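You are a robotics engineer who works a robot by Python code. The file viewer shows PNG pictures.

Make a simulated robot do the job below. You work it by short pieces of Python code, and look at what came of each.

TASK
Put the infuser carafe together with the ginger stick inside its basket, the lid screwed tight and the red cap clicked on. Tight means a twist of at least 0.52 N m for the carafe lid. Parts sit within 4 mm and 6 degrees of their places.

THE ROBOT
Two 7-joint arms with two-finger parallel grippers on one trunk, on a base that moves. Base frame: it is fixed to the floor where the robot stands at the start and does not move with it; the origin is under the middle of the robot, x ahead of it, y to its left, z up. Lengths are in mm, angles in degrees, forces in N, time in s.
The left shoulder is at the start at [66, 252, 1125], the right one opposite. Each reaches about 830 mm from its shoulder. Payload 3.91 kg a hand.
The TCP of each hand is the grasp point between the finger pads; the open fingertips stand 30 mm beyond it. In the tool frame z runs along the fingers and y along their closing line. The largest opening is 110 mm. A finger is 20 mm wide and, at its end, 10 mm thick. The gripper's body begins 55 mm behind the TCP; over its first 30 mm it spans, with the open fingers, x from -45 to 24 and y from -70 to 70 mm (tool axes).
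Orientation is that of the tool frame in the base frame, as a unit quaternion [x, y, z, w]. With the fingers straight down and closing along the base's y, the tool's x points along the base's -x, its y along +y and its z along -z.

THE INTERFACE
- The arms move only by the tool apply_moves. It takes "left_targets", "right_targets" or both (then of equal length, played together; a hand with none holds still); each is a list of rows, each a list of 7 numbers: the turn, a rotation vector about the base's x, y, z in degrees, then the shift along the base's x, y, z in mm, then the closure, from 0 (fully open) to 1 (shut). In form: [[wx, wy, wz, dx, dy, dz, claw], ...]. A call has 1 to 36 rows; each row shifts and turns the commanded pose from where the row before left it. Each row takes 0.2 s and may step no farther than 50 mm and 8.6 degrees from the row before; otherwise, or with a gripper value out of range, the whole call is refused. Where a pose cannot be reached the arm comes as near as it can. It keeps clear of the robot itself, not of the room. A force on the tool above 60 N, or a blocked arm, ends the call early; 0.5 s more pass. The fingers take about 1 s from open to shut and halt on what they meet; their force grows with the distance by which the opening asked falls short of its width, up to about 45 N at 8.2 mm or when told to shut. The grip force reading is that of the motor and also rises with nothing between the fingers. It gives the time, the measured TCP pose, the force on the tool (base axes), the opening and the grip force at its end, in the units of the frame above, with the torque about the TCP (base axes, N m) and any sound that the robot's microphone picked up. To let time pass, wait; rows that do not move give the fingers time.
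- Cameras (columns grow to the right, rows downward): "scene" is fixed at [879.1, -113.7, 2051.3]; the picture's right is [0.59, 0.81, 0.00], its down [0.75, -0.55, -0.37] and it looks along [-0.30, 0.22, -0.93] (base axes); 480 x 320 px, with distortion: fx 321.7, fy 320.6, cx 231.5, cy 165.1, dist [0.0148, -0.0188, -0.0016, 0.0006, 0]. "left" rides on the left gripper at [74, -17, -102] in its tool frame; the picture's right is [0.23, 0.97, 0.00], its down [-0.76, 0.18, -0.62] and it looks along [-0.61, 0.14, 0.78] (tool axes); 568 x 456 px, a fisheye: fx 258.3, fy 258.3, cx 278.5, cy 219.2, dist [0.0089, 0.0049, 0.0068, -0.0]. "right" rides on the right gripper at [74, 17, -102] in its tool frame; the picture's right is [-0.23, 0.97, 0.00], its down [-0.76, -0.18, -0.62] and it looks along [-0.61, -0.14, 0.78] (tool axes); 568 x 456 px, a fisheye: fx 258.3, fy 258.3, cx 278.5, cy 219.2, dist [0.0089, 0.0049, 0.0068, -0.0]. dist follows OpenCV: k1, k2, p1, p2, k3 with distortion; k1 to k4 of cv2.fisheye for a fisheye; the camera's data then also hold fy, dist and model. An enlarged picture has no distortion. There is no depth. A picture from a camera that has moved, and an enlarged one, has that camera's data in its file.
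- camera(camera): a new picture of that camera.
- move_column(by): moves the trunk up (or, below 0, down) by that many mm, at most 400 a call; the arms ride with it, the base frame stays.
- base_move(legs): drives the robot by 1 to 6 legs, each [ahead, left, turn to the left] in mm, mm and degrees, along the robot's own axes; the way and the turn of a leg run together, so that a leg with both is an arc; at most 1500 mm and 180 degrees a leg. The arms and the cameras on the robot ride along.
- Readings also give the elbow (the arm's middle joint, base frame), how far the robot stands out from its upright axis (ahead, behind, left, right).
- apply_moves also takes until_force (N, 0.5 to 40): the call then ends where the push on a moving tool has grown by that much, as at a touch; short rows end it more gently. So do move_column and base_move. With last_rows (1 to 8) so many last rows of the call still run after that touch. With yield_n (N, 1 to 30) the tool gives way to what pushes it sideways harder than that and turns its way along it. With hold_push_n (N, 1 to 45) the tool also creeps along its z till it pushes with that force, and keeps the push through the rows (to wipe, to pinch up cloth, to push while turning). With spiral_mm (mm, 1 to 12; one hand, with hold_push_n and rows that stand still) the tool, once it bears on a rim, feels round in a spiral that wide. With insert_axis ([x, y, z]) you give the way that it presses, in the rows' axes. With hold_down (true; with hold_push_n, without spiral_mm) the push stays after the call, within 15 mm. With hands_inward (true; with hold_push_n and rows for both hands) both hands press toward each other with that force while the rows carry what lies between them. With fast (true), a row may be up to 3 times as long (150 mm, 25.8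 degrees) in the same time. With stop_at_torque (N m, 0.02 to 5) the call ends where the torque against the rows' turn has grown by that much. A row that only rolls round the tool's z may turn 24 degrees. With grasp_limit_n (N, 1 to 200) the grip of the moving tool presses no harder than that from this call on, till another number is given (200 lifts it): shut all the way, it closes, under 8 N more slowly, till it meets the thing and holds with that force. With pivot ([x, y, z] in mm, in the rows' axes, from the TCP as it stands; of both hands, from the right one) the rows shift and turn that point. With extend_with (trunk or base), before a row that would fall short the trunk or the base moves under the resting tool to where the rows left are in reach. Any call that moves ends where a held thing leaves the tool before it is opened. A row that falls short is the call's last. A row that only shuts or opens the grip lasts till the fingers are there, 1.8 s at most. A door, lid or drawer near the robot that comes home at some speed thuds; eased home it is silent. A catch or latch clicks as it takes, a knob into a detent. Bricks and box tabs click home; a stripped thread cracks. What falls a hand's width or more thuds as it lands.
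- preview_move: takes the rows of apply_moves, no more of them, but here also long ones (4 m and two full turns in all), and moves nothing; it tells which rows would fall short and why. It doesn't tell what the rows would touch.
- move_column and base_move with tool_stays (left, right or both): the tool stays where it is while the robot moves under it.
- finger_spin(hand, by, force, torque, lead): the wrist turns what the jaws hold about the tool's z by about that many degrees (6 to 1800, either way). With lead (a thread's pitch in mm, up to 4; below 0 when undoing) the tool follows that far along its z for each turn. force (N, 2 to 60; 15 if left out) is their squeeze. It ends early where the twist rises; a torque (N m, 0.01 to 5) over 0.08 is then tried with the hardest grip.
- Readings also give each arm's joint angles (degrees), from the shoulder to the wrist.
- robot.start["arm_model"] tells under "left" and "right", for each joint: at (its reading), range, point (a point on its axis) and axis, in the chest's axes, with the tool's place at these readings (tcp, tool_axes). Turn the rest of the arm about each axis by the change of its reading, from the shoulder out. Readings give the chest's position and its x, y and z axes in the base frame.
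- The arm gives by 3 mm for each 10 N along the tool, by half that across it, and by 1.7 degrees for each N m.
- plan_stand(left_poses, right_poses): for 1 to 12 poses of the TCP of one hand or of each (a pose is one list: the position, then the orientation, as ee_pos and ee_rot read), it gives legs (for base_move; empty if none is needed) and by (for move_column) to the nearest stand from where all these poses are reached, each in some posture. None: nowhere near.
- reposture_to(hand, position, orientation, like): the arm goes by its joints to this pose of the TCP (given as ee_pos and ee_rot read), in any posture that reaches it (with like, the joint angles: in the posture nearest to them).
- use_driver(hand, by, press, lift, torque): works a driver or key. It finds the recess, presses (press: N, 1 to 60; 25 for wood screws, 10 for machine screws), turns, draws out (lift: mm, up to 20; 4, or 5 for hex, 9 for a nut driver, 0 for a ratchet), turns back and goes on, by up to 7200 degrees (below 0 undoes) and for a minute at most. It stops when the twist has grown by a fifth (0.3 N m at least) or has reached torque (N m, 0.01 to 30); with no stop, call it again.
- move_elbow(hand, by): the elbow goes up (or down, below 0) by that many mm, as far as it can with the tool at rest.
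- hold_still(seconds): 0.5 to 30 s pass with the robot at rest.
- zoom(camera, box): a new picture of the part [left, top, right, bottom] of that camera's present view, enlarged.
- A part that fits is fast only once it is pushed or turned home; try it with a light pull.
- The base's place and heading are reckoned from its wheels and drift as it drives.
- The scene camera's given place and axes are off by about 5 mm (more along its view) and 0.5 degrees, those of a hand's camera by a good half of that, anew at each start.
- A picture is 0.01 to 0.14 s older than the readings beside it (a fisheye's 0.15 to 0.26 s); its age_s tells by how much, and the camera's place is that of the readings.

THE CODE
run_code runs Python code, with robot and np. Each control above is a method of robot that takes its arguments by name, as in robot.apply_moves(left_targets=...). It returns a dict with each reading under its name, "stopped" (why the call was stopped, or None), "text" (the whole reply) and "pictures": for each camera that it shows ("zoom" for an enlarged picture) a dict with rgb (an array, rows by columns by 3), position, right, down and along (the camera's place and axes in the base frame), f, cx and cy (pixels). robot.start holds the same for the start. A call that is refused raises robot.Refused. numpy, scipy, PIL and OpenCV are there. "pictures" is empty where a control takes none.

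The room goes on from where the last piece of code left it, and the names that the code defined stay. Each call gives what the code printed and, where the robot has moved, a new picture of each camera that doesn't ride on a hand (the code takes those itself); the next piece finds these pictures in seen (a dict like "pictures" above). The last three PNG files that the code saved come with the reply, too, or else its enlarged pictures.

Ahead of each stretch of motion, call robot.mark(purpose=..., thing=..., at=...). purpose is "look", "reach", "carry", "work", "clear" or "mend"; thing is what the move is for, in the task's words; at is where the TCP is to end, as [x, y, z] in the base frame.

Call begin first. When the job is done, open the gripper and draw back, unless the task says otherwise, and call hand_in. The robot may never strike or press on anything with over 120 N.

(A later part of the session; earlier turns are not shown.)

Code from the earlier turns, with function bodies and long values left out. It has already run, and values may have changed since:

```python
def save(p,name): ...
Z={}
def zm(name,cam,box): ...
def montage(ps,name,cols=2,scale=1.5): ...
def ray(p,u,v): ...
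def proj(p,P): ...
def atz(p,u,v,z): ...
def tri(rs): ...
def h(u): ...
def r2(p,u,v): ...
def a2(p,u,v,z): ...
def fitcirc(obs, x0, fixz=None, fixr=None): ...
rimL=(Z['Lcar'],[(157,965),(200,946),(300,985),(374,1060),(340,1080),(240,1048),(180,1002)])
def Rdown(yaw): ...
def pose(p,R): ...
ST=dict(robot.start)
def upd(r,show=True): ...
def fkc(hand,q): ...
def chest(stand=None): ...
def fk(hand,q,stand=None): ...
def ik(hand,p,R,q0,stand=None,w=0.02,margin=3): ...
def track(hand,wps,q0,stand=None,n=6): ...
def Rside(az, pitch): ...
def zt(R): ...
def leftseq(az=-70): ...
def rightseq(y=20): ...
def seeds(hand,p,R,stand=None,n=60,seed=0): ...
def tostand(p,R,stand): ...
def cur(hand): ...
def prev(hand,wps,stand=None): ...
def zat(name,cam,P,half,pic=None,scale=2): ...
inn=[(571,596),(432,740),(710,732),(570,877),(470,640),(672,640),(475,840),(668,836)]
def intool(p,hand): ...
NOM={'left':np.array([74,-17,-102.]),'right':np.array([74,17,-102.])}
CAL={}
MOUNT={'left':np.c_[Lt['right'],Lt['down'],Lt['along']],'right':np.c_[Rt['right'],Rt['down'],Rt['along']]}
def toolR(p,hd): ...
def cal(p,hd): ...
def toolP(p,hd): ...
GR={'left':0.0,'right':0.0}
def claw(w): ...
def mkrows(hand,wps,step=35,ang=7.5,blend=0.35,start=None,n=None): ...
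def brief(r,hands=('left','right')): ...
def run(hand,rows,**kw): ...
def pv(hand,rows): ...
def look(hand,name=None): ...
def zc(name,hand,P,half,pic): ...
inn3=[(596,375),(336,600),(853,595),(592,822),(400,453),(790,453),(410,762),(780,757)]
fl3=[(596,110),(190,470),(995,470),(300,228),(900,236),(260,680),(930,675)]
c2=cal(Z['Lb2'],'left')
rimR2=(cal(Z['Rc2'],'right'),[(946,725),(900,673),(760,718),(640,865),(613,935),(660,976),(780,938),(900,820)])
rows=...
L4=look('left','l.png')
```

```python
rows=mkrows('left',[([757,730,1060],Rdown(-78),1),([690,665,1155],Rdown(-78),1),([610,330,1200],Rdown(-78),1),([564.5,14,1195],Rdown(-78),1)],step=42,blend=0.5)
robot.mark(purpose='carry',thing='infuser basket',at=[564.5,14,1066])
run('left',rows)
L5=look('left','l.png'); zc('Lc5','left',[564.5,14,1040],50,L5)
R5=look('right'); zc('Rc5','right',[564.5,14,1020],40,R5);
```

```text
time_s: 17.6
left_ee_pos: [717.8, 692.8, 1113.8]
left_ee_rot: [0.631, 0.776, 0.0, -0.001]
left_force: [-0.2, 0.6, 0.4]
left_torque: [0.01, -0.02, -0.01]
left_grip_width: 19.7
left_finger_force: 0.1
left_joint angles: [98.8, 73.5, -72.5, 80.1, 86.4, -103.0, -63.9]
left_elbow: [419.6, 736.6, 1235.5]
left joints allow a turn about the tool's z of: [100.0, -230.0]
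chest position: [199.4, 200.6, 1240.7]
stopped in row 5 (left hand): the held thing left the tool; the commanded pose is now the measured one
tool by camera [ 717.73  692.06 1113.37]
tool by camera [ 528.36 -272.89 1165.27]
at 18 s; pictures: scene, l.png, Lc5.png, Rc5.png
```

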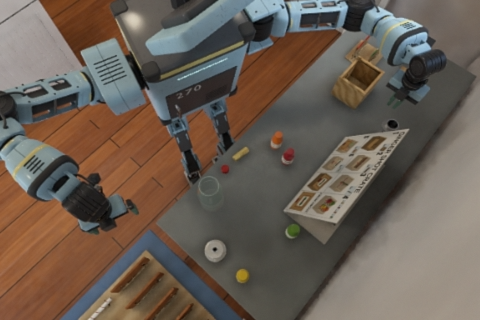

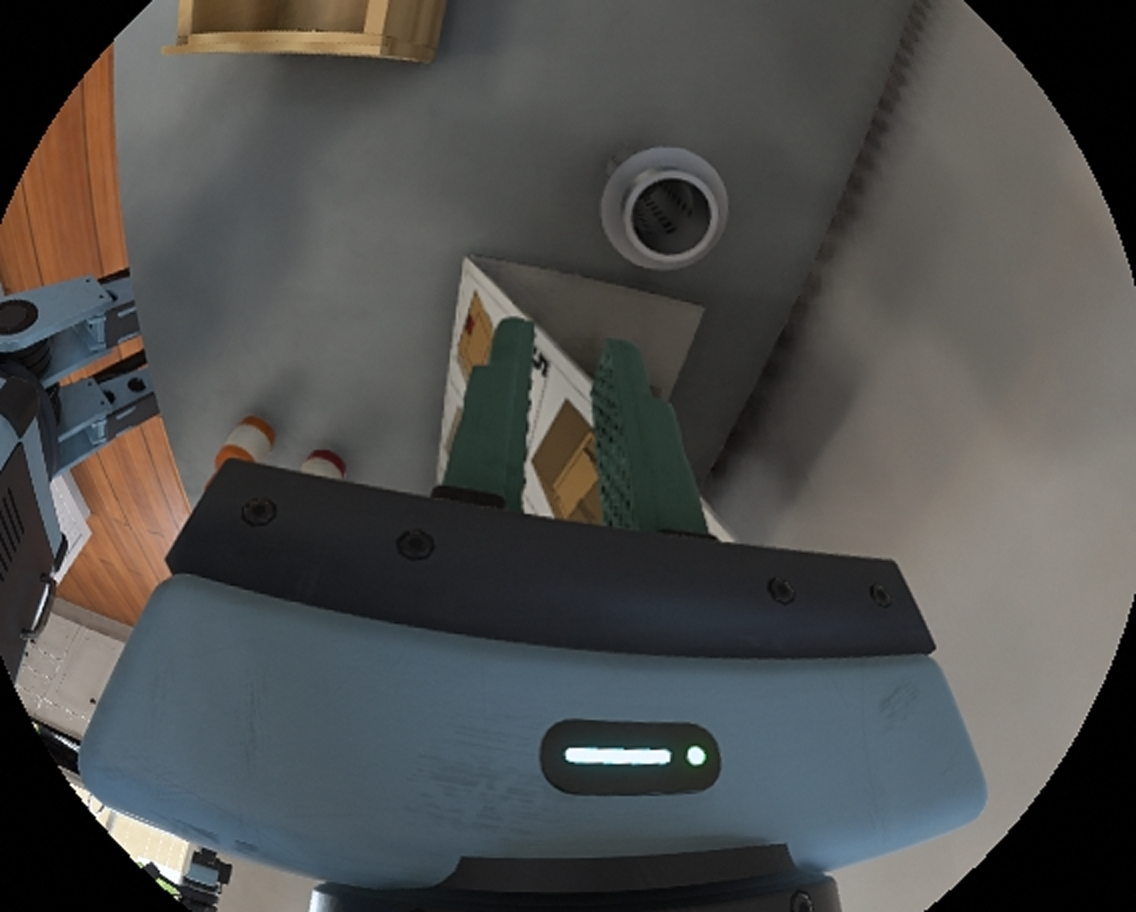

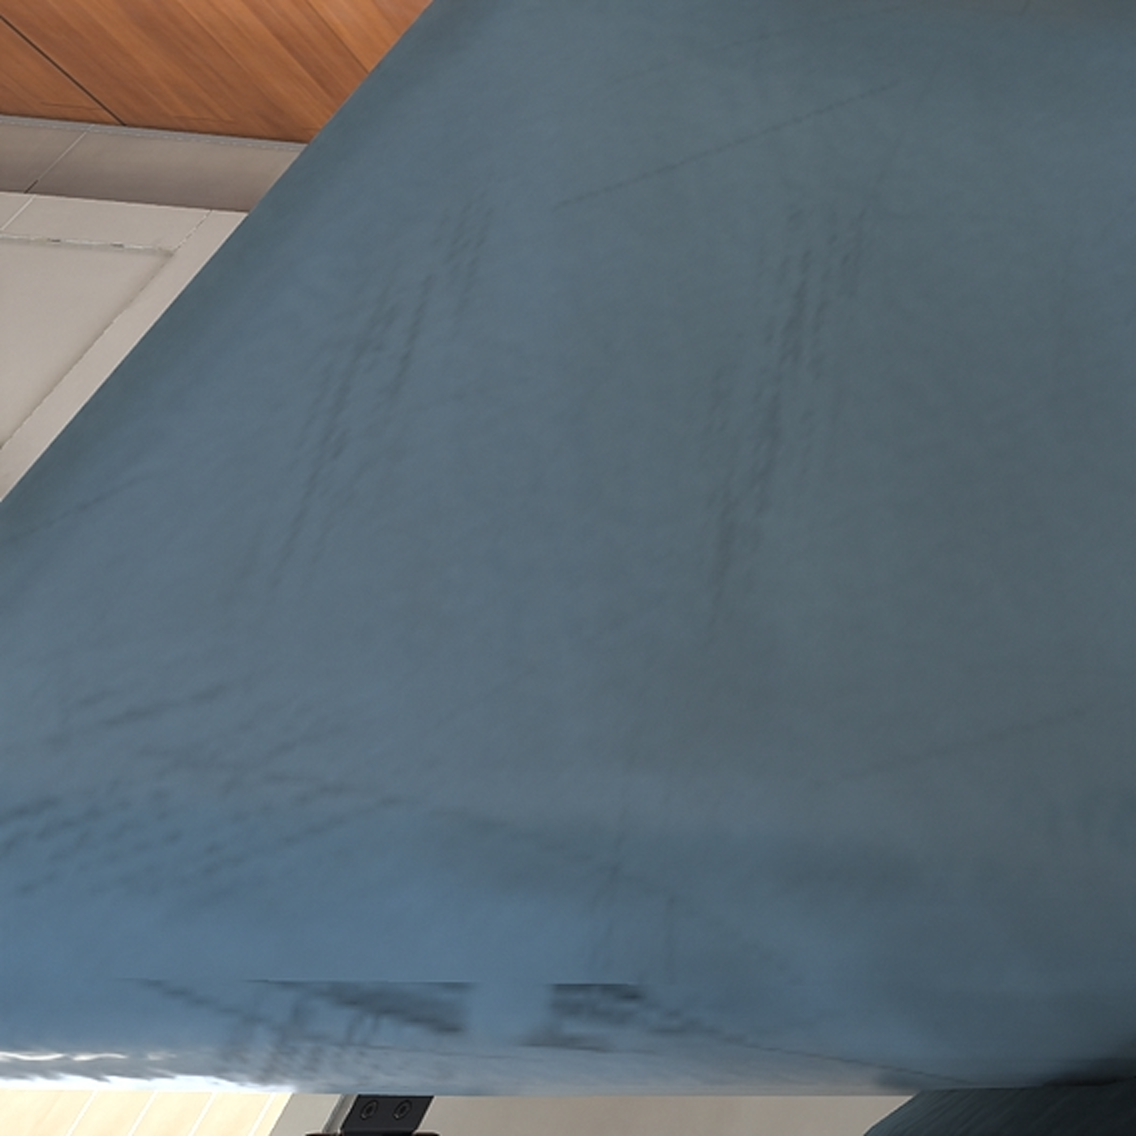

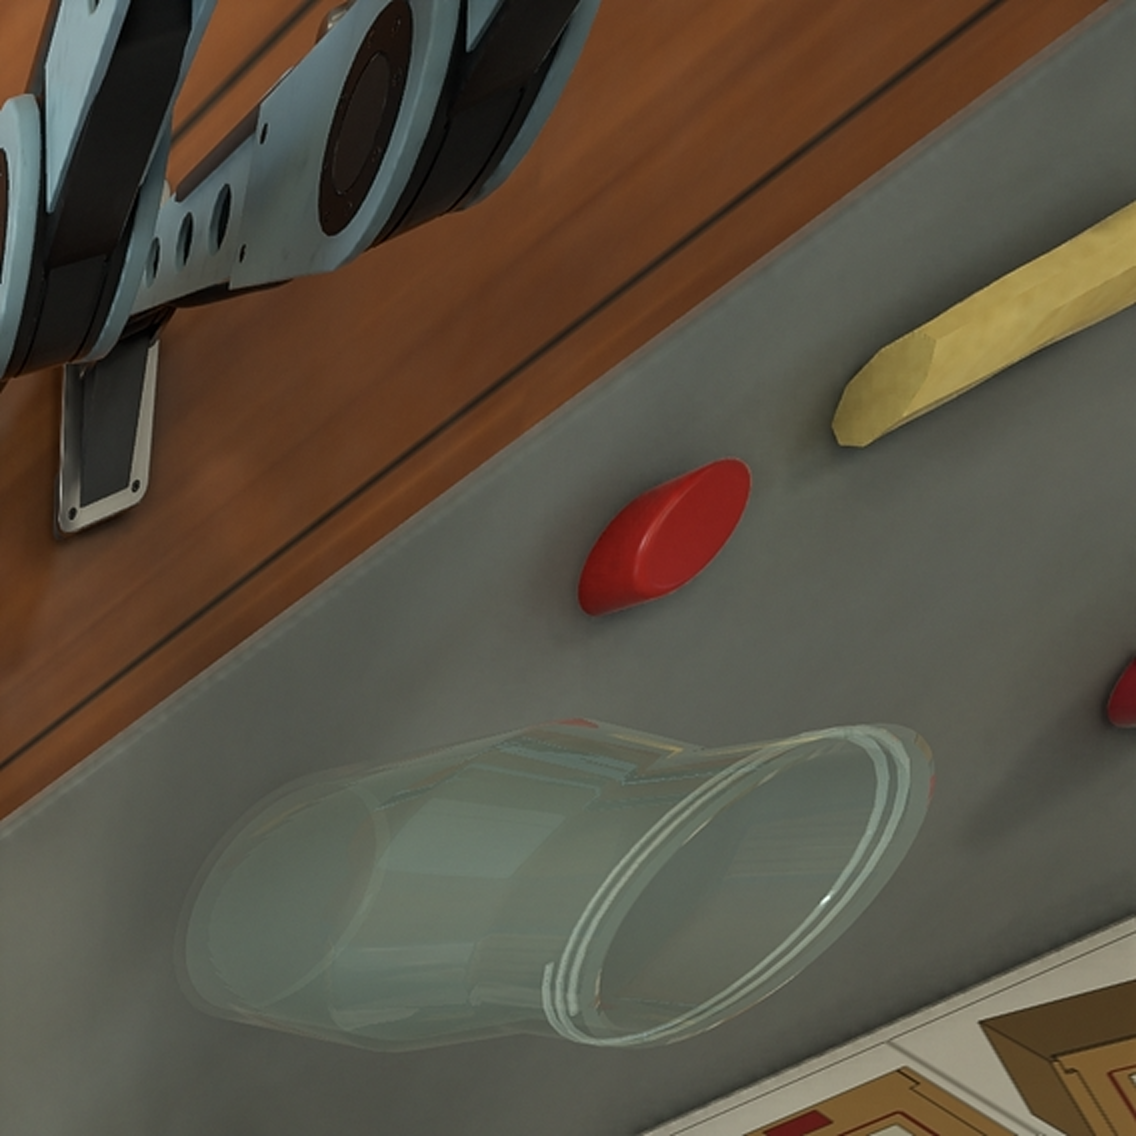

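```python
zm('basket2','scene',[350,98,430,151]); montage([Z['basket'],Z['basket2']],'cmp.png',1,2)
zc('Lb5','left',[757,729,950],50,L5)
inn4=[(562,403),(311,620),(813,615),(560,834),(375,476),(750,476),(385,778),(742,770)]
fl4=[(562,146),(949,490),(280,251),(850,262),(200,368)]
print('inner',fitcirc([(Z['Lb4'],inn4)],[756,731,968,20],fixr=19.5))
print('flange',fitcirc([(Z['Lb4'],fl4)],[756,731,950,20],fixr=33))
print(toolP(zm('tmp','left',[100,100,200,200]),'left'))
```

```text
inner (array([756.44, 731.11, 969.91,  19.5 ]), array([ 0. , -0.1,  0. , -0.2, -0. , -0. ,  0.2,  0.1]))
flange (array([756.8 , 730.35, 953.06,  33.  ]), array([-0. ,  0. ,  0.2, -0.1, -0.1]))
[ 717.66  692.2  1113.45]
at 18 s; pictures: cmp.png, Lb5.png
```

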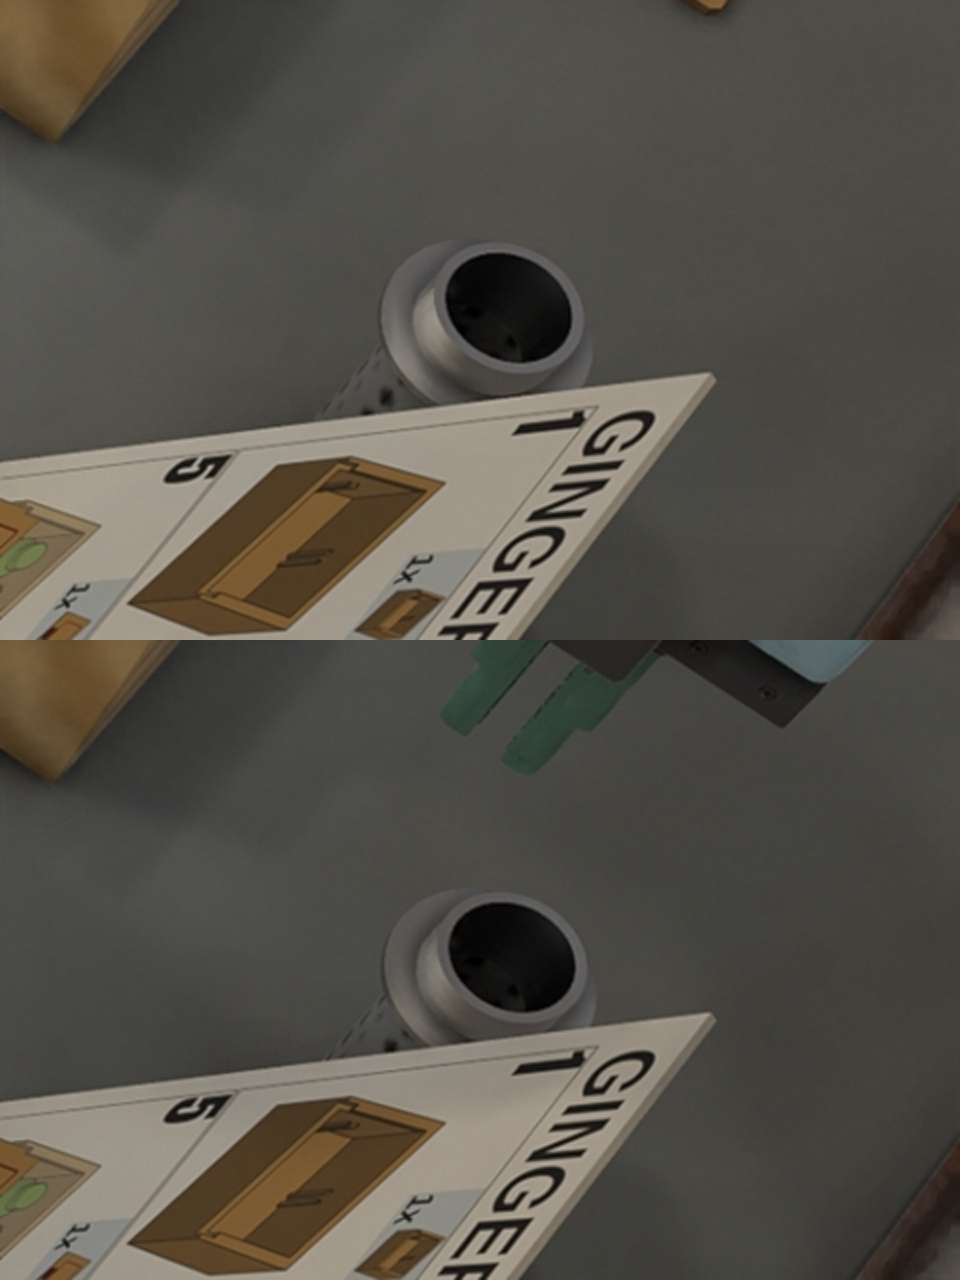

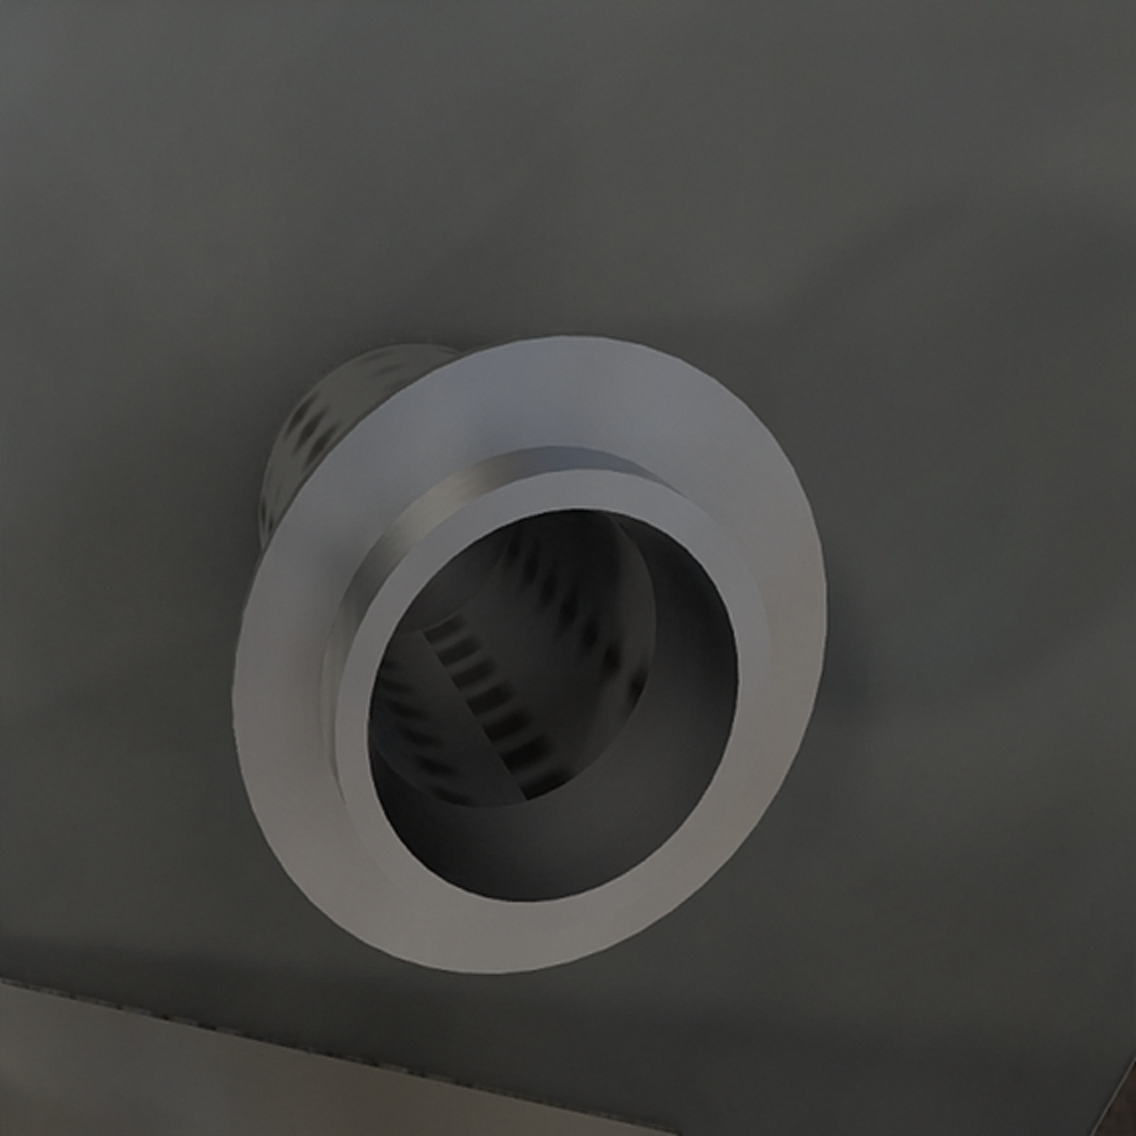

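```python
for x in rows[:7]: print([round(v,2) for v in x[:6]],repr(x[6]))
inn5=[(582,509),(738,662),(527,902),(368,735),(440,570),(690,552),(670,830),(410,852)]
fl5=[(575,336),(827,605),(492,974),(233,700),(360,420),(745,405),(720,865),(310,902)]
print('inner',fitcirc([(Z['Lb5'],inn5)],[756,731,968,20],fixr=19.5))
print('flange',fitcirc([(Z['Lb5'],fl5)],[756,731,950,20],fixr=33))
print('inner',fitcirc([(Z['Lb5'],inn5)],[756,731,968,20],fixz=969.5)[0])
print('before',fitcirc([(c2,inn)],[756,731,968,20],fixz=969.5)[0],fitcirc([(Z['Lb3'],inn3)],[756,731,968,20],fixz=969.5)[0])
print(ST['text'])
```

```text
[0.02, 0.02, -0.05, -0.68, 0.18, 18.83] 1.0
[0.03, 0.04, -0.08, -2.31, -0.72, 35.45] 1.0
[0.02, 0.02, -0.05, -12.84, -11.54, 37.71] 1.0
[0.0, 0.0, -0.0, -20.72, -20.08, 30.31] 1.0
[0.0, 0.0, 0.0, -19.99, -24.92, 26.88] 0.9999999999999999
[0.0, 0.0, 0.0, -16.63, -33.17, 19.05] 1.0
[0.0, 0.0, -0.0, -11.98, -38.78, 9.77] 1.0
inner (array([759.12, 728.53, 970.51,  19.5 ]), array([-0. ,  0.2,  0.2, -0.1, -0.1,  0.1, -0.4,  0.1]))
flange (array([759.28, 728.35, 955.16,  33.  ]), array([-0. ,  0.1,  0.1, -0.1,  0. ,  0. , -0.2,  0.1]))
inner [759.43 728.4  969.5   19.58]
before [756.23 727.4  969.5   19.93] [756.91 730.98 969.5   19.46]
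time_s: 17.6
left_ee_pos: [717.8, 692.8, 1113.8]
left_ee_rot: [0.631, 0.776, 0.0, -0.001]
left_force: [-0.2, 0.6, 0.4]
left_torque: [0.01, -0.02, -0.01]
left_grip_width: 19.7
left_finger_force: 0.1
left_joint angles: [98.8, 73.5, -72.5, 80.1, 86.4, -103.0, -63.9]
left_elbow: [419.6, 736.6, 1235.5]
right_ee_pos: [529.8, -273.6, 1165.1]
right_ee_rot: [0.072, 0.997, 0.0, 0.0]
right_force: [0.2, 0.1, -0.5]
right_torque: [0.02, 0.01, 0.0]
right_grip_width: 110.1
right_finger_force: 0.1
right_joint angles: [-8.0, 120.3, 22.5, 107.1, -63.4, 80.6, -153.6]
right_elbow: [231.8, -344.0, 1392.6]
left joints allow a turn about the tool's z of: [100.0, -230.0]
trunk travel left (down, up): [-490.0, 25.0]
robot x, y, heading: [195.7, 201.1, -8.2]
stands out: [508.0, 280.0, 651.0, 613.0]
chest position: [199.4, 200.6, 1240.7]
chest axes: [[0.9637, -0.1403, -0.2271], [0.1441, 0.9896, 0.0001], [0.2247, -0.0328, 0.9739]]
stopped in row 5 (left hand): the held thing left the tool; the commanded pose is now the measured one
at 18 s; pictures: none, as the robot has not moved
```

```python
_mk=mkrows
def mkrows(*a,**k):
    rows=_mk(*a,**k)
    for r_ in rows: r_[6]=round(r_[6],4)
    return rows
GR['left']=claw(40)
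rows=mkrows('left',[([757,730,1040],Rdown(-78),claw(76)),([759.3,730.3,986],Rdown(-78),claw(76))],step=25)
robot.mark(purpose='mend',thing='infuser basket',at=[759.3,730.3,986])
run('left',rows)
L6=look('left'); zc('Lb6','left',[759.3,730,960],75,L6);
```

```text
time_s: 20.1
left_ee_pos: [760.0, 731.7, 985.9]
left_ee_rot: [0.628, 0.778, 0.001, -0.001]
left_force: [0.0, 0.2, -1.0]
left_torque: [-0.01, -0.01, 0.02]
left_grip_width: 75.0
left_finger_force: 0.1
left_joint angles: [85.9, 65.8, -74.2, 60.8, 83.7, -86.8, -75.4]
left_elbow: [457.9, 713.7, 1196.5]
left joints allow a turn about the tool's z of: [90.0, -240.0]
chest position: [199.7, 200.7, 1240.7]
tool by camera [759.83 729.31 987.06]
at 20 s; pictures: scene, Lb6.png
```

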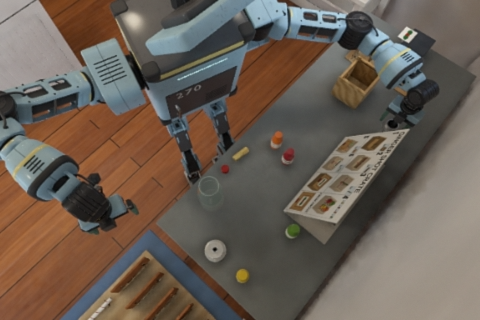

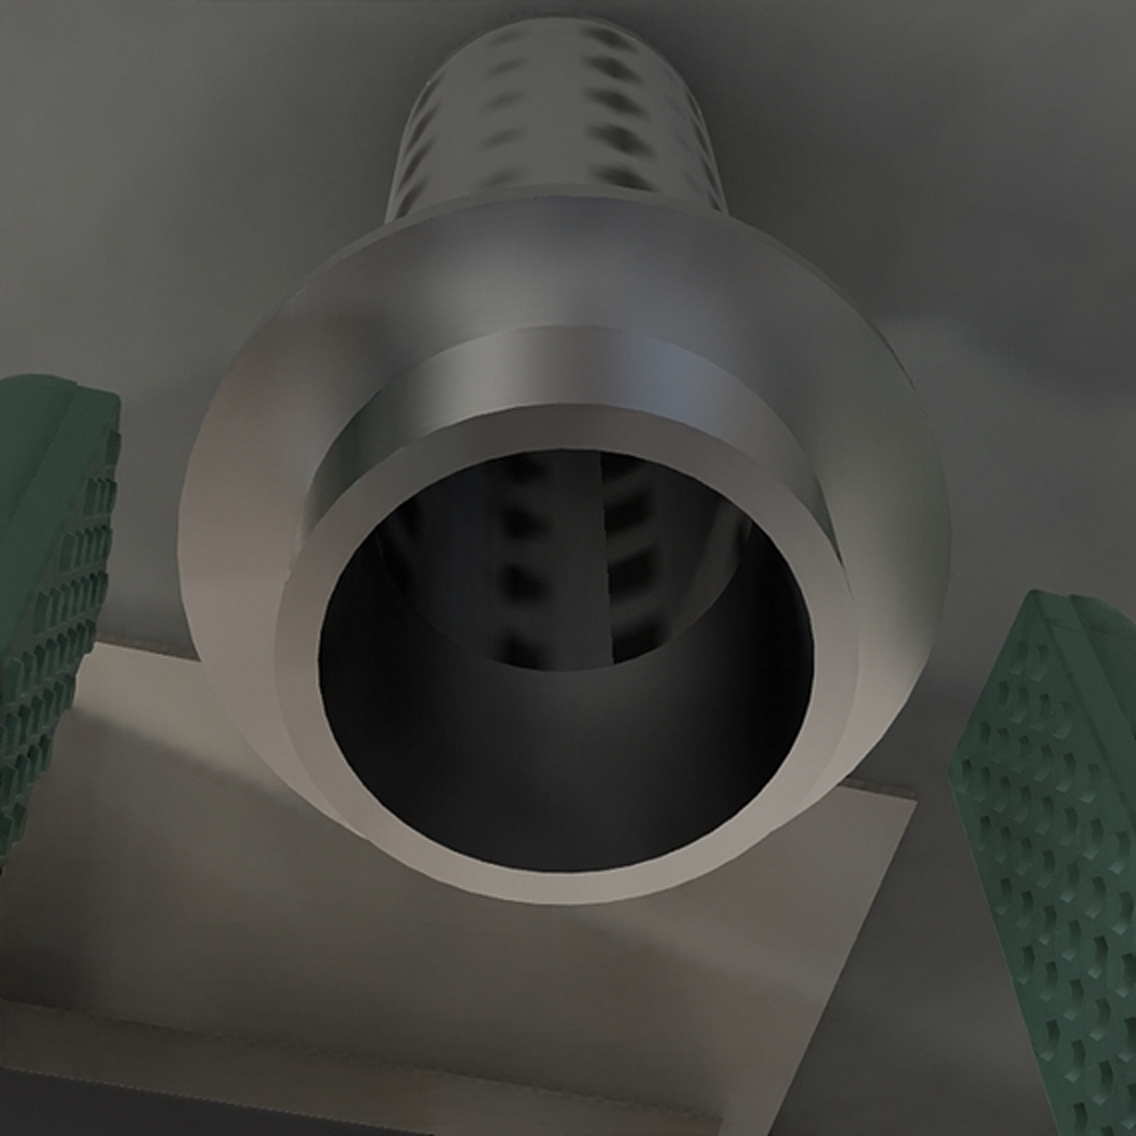

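```python
def tf(p,hd):
    q=dict(p);q['position']=NOM[hd]+CAL[hd];M=MOUNT[hd];q['right'],q['down'],q['along']=M[:,0],M[:,1],M[:,2];return q
inn6=[(566,449),(319,660),(814,657),(565,872),(385,518),(750,518),(392,816),(745,810)]
fl6=[(566,196),(178,535),(950,535),(288,298),(850,308),(250,745),(880,742)]
for n,a,b in (('Lb3',inn3,fl3),('Lb4',inn4,fl4),('Lb6',inn6,fl6)):
    print(n,fitcirc([(tf(Z[n],'left'),a)],[0,0,15,20],fixr=19.5)[0],fitcirc([(tf(Z[n],'left'),b)],[0,0,30,33],fixr=33)[0])
```

```text
Lb3 [ 3.94 -0.09 14.57 19.5 ] [ 3.41  0.19 30.47 33.  ]
Lb4 [ 1.62 -0.16 18.03 19.5 ] [ 0.88 -0.02 34.75 33.  ]
Lb6 [-0.56  0.13 17.75 19.5 ] [-1.19  0.18 33.48 33.  ]
at 20 s; pictures: none, as the robot has not moved
```

```python
robot.mark(purpose='mend',thing='infuser basket',at=[759.5,730.5,984.5])
r=run('left',[[0,0,0,0,0,-2,claw(76)],[0,0,0,0,0,0,1.0]],grasp_limit_n=200)
if ST['left_grip_width']<50:
    robot.mark(purpose='carry',thing='infuser basket',at=[564.5,14,1064])
    r=run('left',[[0,0,0,0,0,2,1.0],[0,0,0,0,0,3,1.0],[0,0,0,0,0,3,1.0]]+[[0,0,0,0,0,0,1.0]]*2)
L7=look('left'); zc('Lb7','left',cur('left')[0]-[0,0,26],75,L7);
```

```text
time_s: 21.4
left_ee_pos: [760.2, 729.2, 982.5]
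left_ee_rot: [0.628, 0.778, 0.001, -0.001]
left_force: [0.4, -0.3, 0.0]
left_torque: [0.03, -0.02, -0.05]
left_grip_width: 44.6
left_finger_force: 45.1
left_joint angles: [85.7, 65.8, -74.2, 60.8, 83.7, -86.6, -75.3]
left_elbow: [457.9, 713.7, 1196.5]
left joints allow a turn about the tool's z of: [90.0, -240.0]
chest position: [199.7, 200.7, 1240.7]
time_s: 22.5
left_ee_pos: [761.4, 730.5, 991.1]
left_ee_rot: [0.628, 0.778, 0.001, -0.001]
left_force: [-0.1, 0.0, -0.5]
left_mean force: [-0.06, -0.04, -0.68]
left_torque: [0.03, 0.01, 0.05]
left_grip_width: 44.6
left_finger_force: 44.7
left_joint angles: [86.4, 65.9, -73.8, 61.0, 83.5, -87.6, -75.2]
left_elbow: [453.8, 713.3, 1196.2]
left joints allow a turn about the tool's z of: [90.0, -240.0]
chest position: [199.7, 200.7, 1240.7]
tool by camera [758.71 730.24 991.9 ]
at 23 s; pictures: scene, Lb7.png
```

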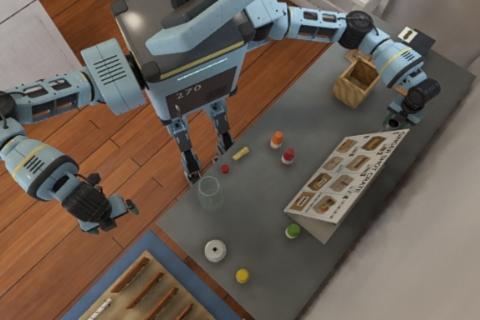

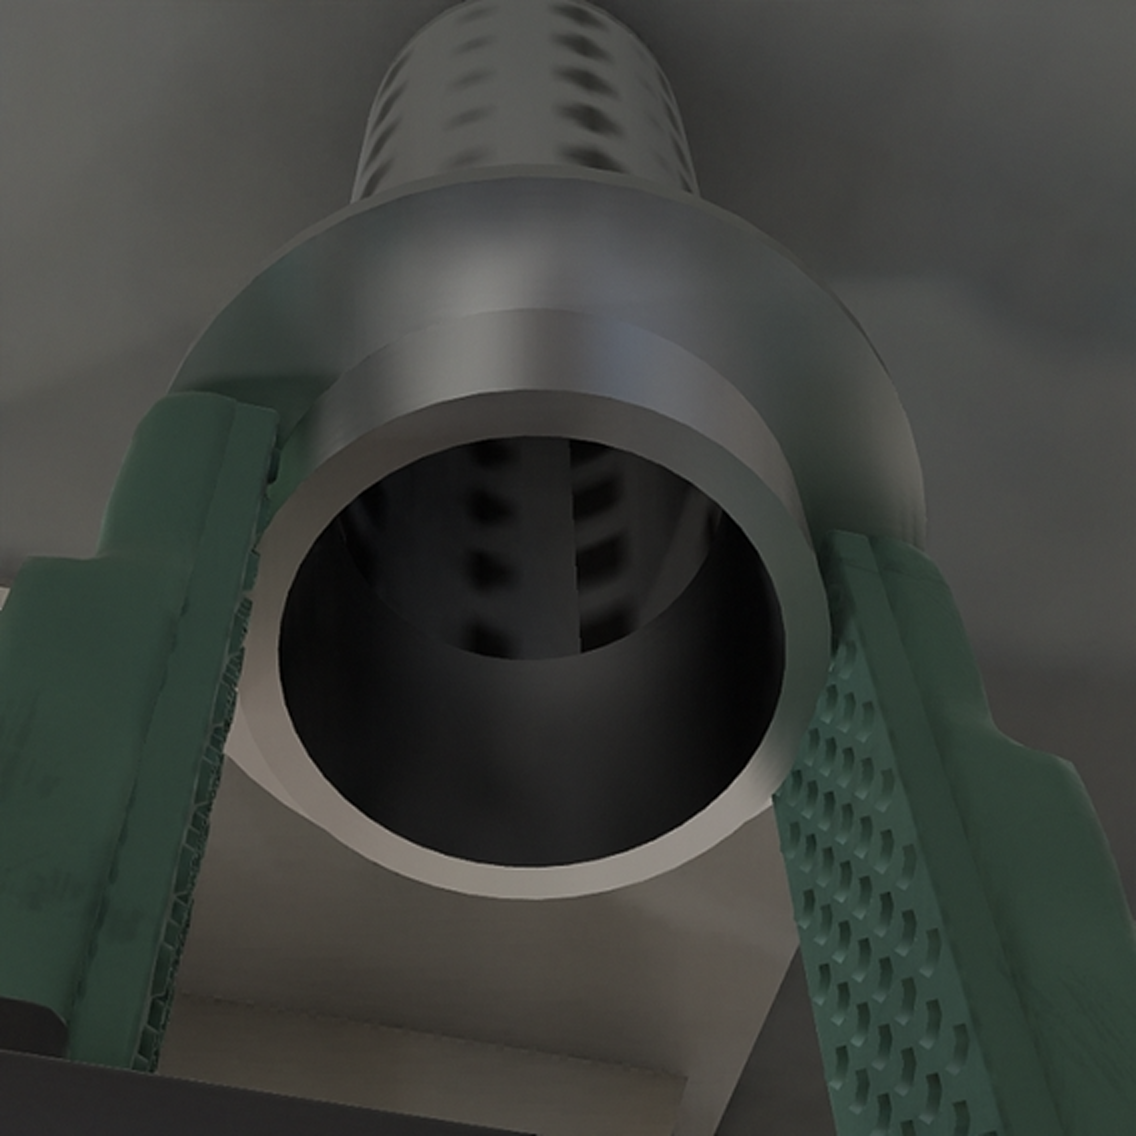

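```python
inn7=[(534,435),(279,650),(786,650),(532,867),(346,506),(722,506),(354,810),(715,804)]
b=fitcirc([(tf(Z['Lb7'],'left'),inn7)],[0,0,15,20],fixr=19.5);print(b)
if b[0][2]<18:
    robot.mark(purpose='carry',thing='infuser basket',at=[564.5,14,1064])
    r=run('left',[[0,0,0,0,0,d,1.0] for d in (4,8,12,14,12,6)])
    L7=look('left'); zc('Lb8','left',cur('left')[0]-[0,0,26],75,L7);
```

```text
(array([ 0.19, -0.21, 14.43, 19.5 ]), array([ 0.1, -0.1, -0.1, -0.2, -0. ,  0. ,  0.2,  0.1]))
time_s: 24.2
left_ee_pos: [759.5, 730.2, 1045.8]
left_ee_rot: [0.628, 0.778, 0.001, -0.001]
left_force: [-0.2, 0.1, 0.6]
left_torque: [0.01, 0.01, -0.03]
left_grip_width: 44.6
left_finger_force: 44.6
left_joint angles: [93.5, 66.9, -74.6, 62.4, 83.4, -94.2, -74.8]
left_elbow: [450.9, 720.0, 1218.7]
left joints allow a turn about the tool's z of: [90.0, -240.0]
chest position: [199.8, 200.7, 1240.5]
tool by camera [ 759.45  729.92 1046.89]
at 24 s; pictures: scene, Lb8.png
```

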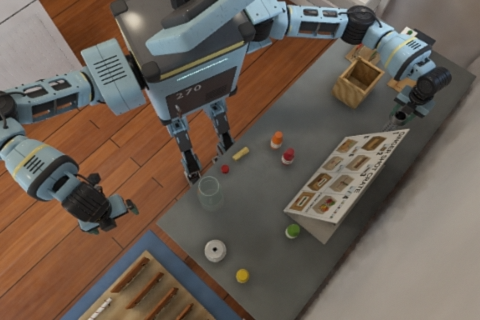

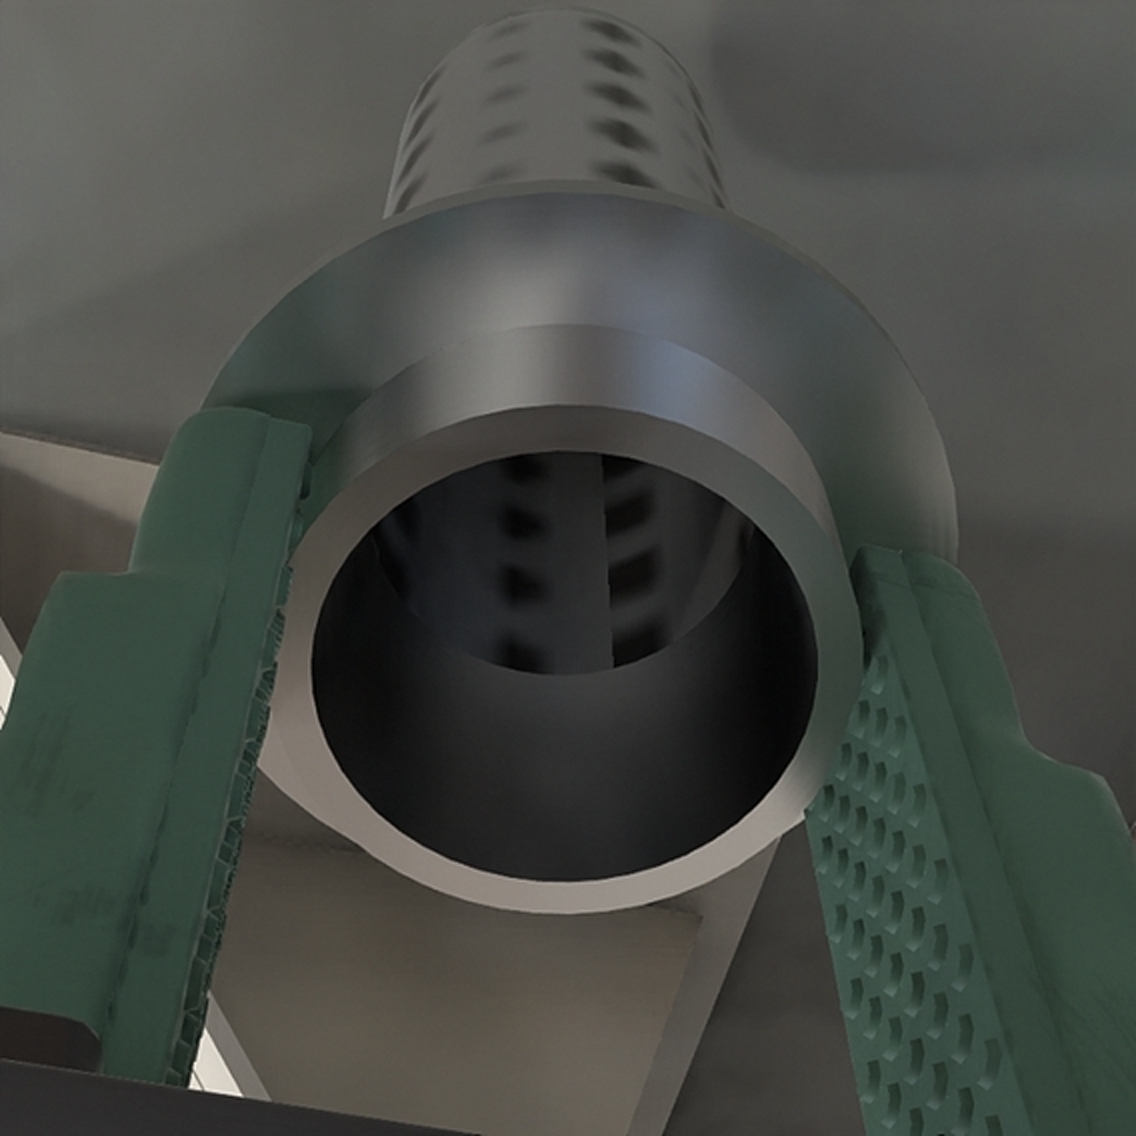

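```python
rows=mkrows('left',[([745,728,1085],Rdown(-78),1),([680,660,1155],Rdown(-78),1),([610,330,1197],Rdown(-78),1),([564.5,14,1193],Rdown(-78),1)],step=30,blend=0.5)
print(len(rows));t=pv('left',rows)
if 'short' not in t:
    robot.mark(purpose='carry',thing='infuser basket',at=[564.5,14,1064])
    run('left',rows)
    L5=look('left','l.png'); zc('Lc5','left',[564.5,14,1040],50,L5)
    R5=look('right'); zc('Rc5','right',[564.5,14,1030],30,R5);
```

```text
29
preview: every row is in reach
time_s: 30.5
left_ee_pos: [564.5, 14.1, 1194.7]
left_ee_rot: [0.631, 0.775, -0.001, 0.002]
left_force: [0.1, 0.1, 0.0]
left_torque: [0.02, 0.02, -0.03]
left_grip_width: 44.6
left_finger_force: 44.6
left_joint angles: [120.1, -9.7, -84.0, 72.2, 105.1, -97.7, 13.8]
left_elbow: [546.1, 318.3, 1332.2]
left joints allow a turn about the tool's z of: [180.0, -160.0]
chest position: [199.5, 200.7, 1240.9]
tool by camera [ 564.     13.78 1195.19]
tool by camera [ 528.44 -272.82 1165.27]
at 30 s; pictures: scene, l.png, Lc5.png, Rc5.png
```

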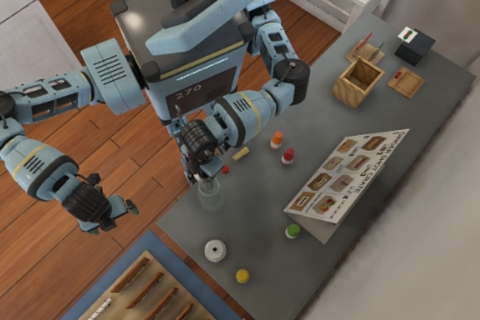

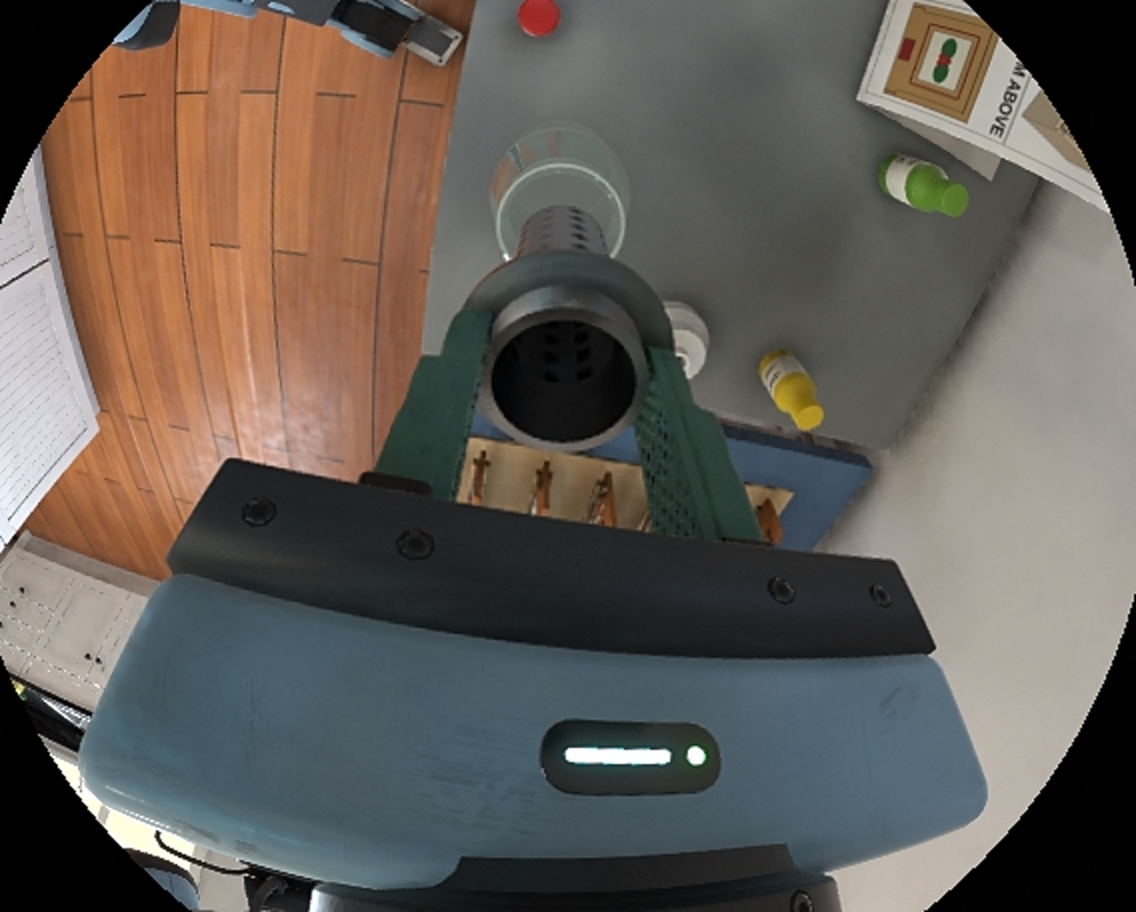

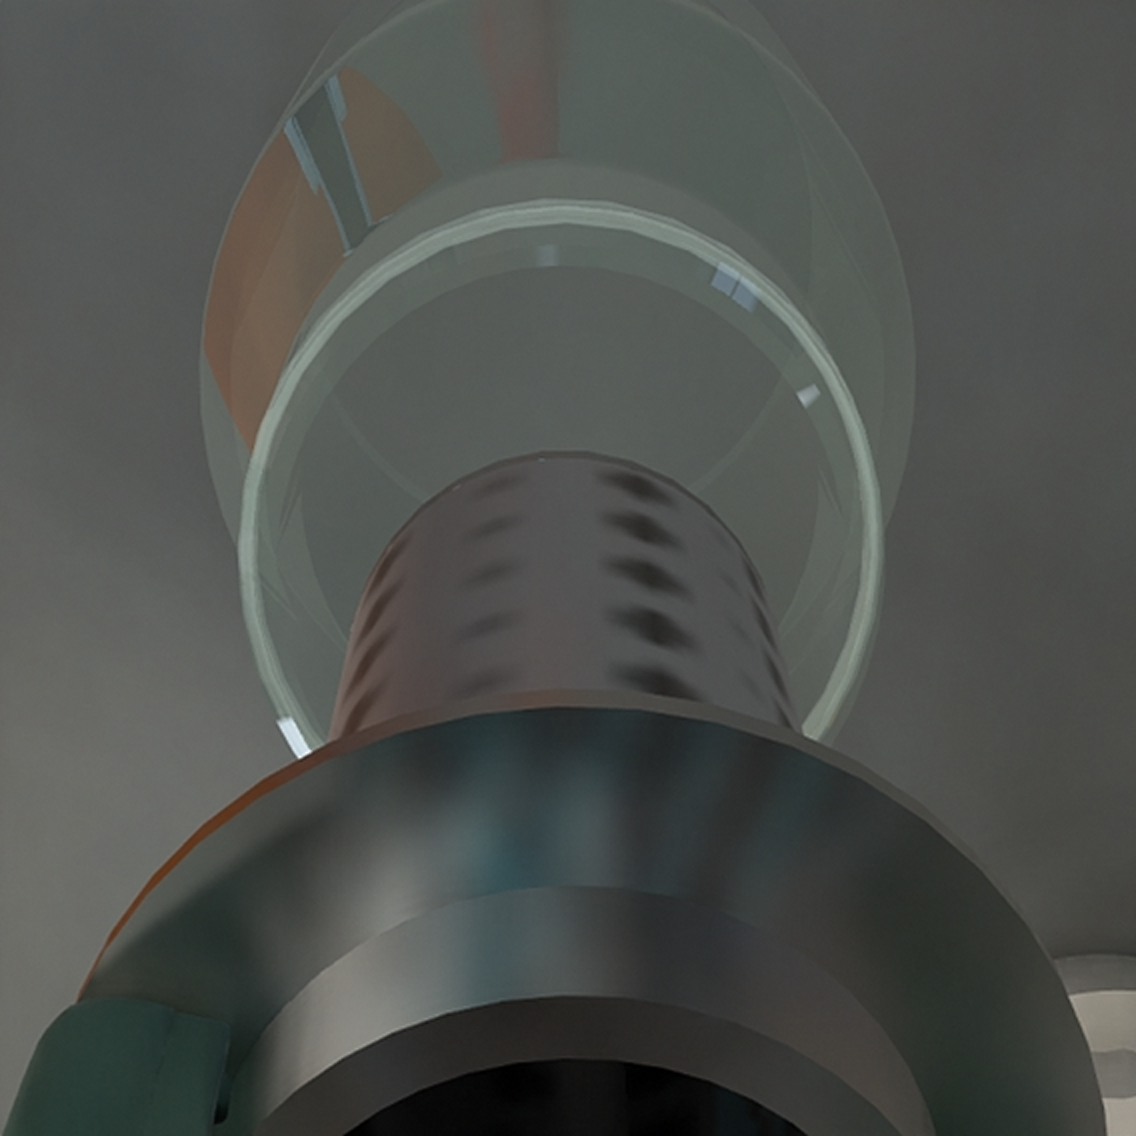

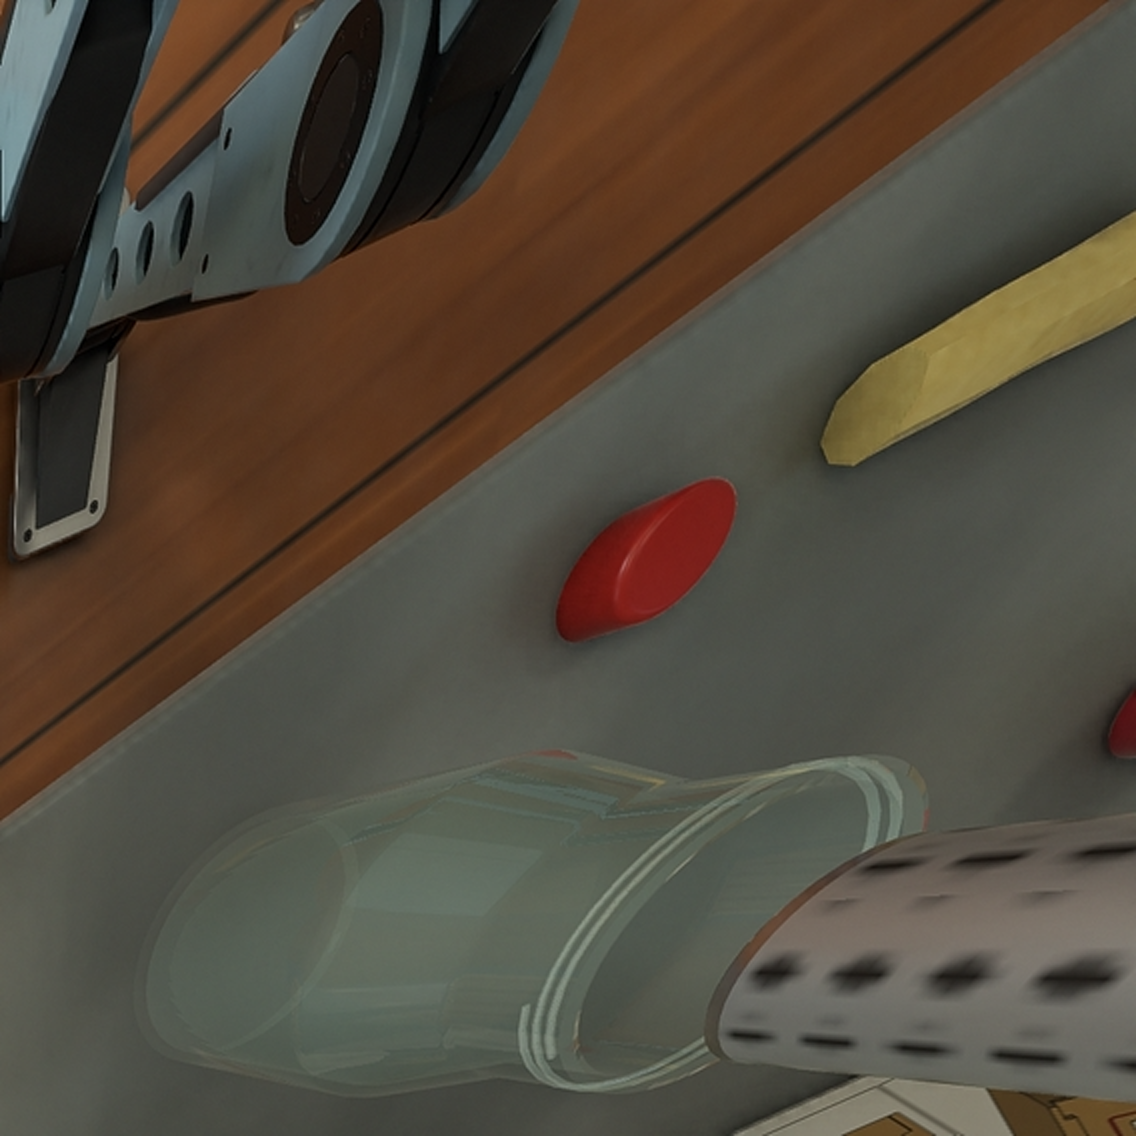

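```python
rin=[(560,265),(400,318),(720,312),(795,405),(320,410)]
thr=[(560,199),(238,550),(884,540),(320,318),(800,312),(270,715),(845,715)]
for z in (1026,1030): print('rim inner',fitcirc([(Z['Lc5'],rin)],[565,14,z,30],fixz=z))
for z in (1016,1022): print('thread',fitcirc([(Z['Lc5'],thr)],[565,14,z,35],fixz=z))
bot=[(555,450),(450,482),(660,478),(385,550),(735,545)]
botR=[(705,1030),(725,975),(780,912),(850,860),(715,1052)]
print('foot',fitcirc([(Z['Lc5'],bot)],[565,14,1053,22],fixz=1053))
print('foot',fitcirc([(Z['Lc5'],bot)],[565,14,1053,22],fixz=1053,fixr=22))
print('foot R',fitcirc([(Z['Rc5'],botR)],[565,14,1053,22],fixz=1053,fixr=22))
print('rim R',fitcirc([rimR2],[565,14,1028,33],fixz=1028))
print('body',fitcirc([(Z['Lc5'],[(200,370),(916,360),(240,190),(870,185),(215,480),(900,480)])],[565,14,960,45],fixz=955))
zc('Lcap5','left',[494,129,860],22,L5);
```

```text
rim inner (array([ 563.45,   14.66, 1026.  ,   29.16]), array([-0.2, -0. ,  0.3, -0.2,  0.1]))
rim inner (array([ 562.96,   15.64, 1030.  ,   28.73]), array([-0.2, -0. ,  0.3, -0.2,  0.1]))
thread (array([ 564.81,   11.98, 1016.  ,   35.85]), array([ 0.4, -0.5, -0.3, -0.2,  0. ,  0.4,  0.1]))
thread (array([ 564.08,   13.45, 1022.  ,   35.08]), array([ 0.4, -0.5, -0.3, -0.2,  0. ,  0.4,  0.1]))
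foot (array([ 564.31,   12.62, 1053.  ,   20.47]), array([ 0. ,  0.1, -0.1, -0.1,  0.1]))
foot (array([ 565.11,   10.95, 1053.  ,   22.  ]), array([ 0.4,  0.2, -0. , -0.5, -0.3]))
foot R (array([ 565.91,   11.43, 1053.  ,   22.  ]), array([ 0.1,  0.4,  0. , -0.4, -0.5]))
rim R (array([ 563.  ,   12.33, 1028.  ,   34.08]), array([-0.3, -0.9,  2.3, -1.6,  0.2, -0.4,  1.4, -0.7]))
body (array([563.1 ,  15.56, 955.  ,  45.81]), array([ 0. ,  0.2,  0.1, -0.2, -0.1, -0. ]))
at 30 s; pictures: Lcap5.png
```

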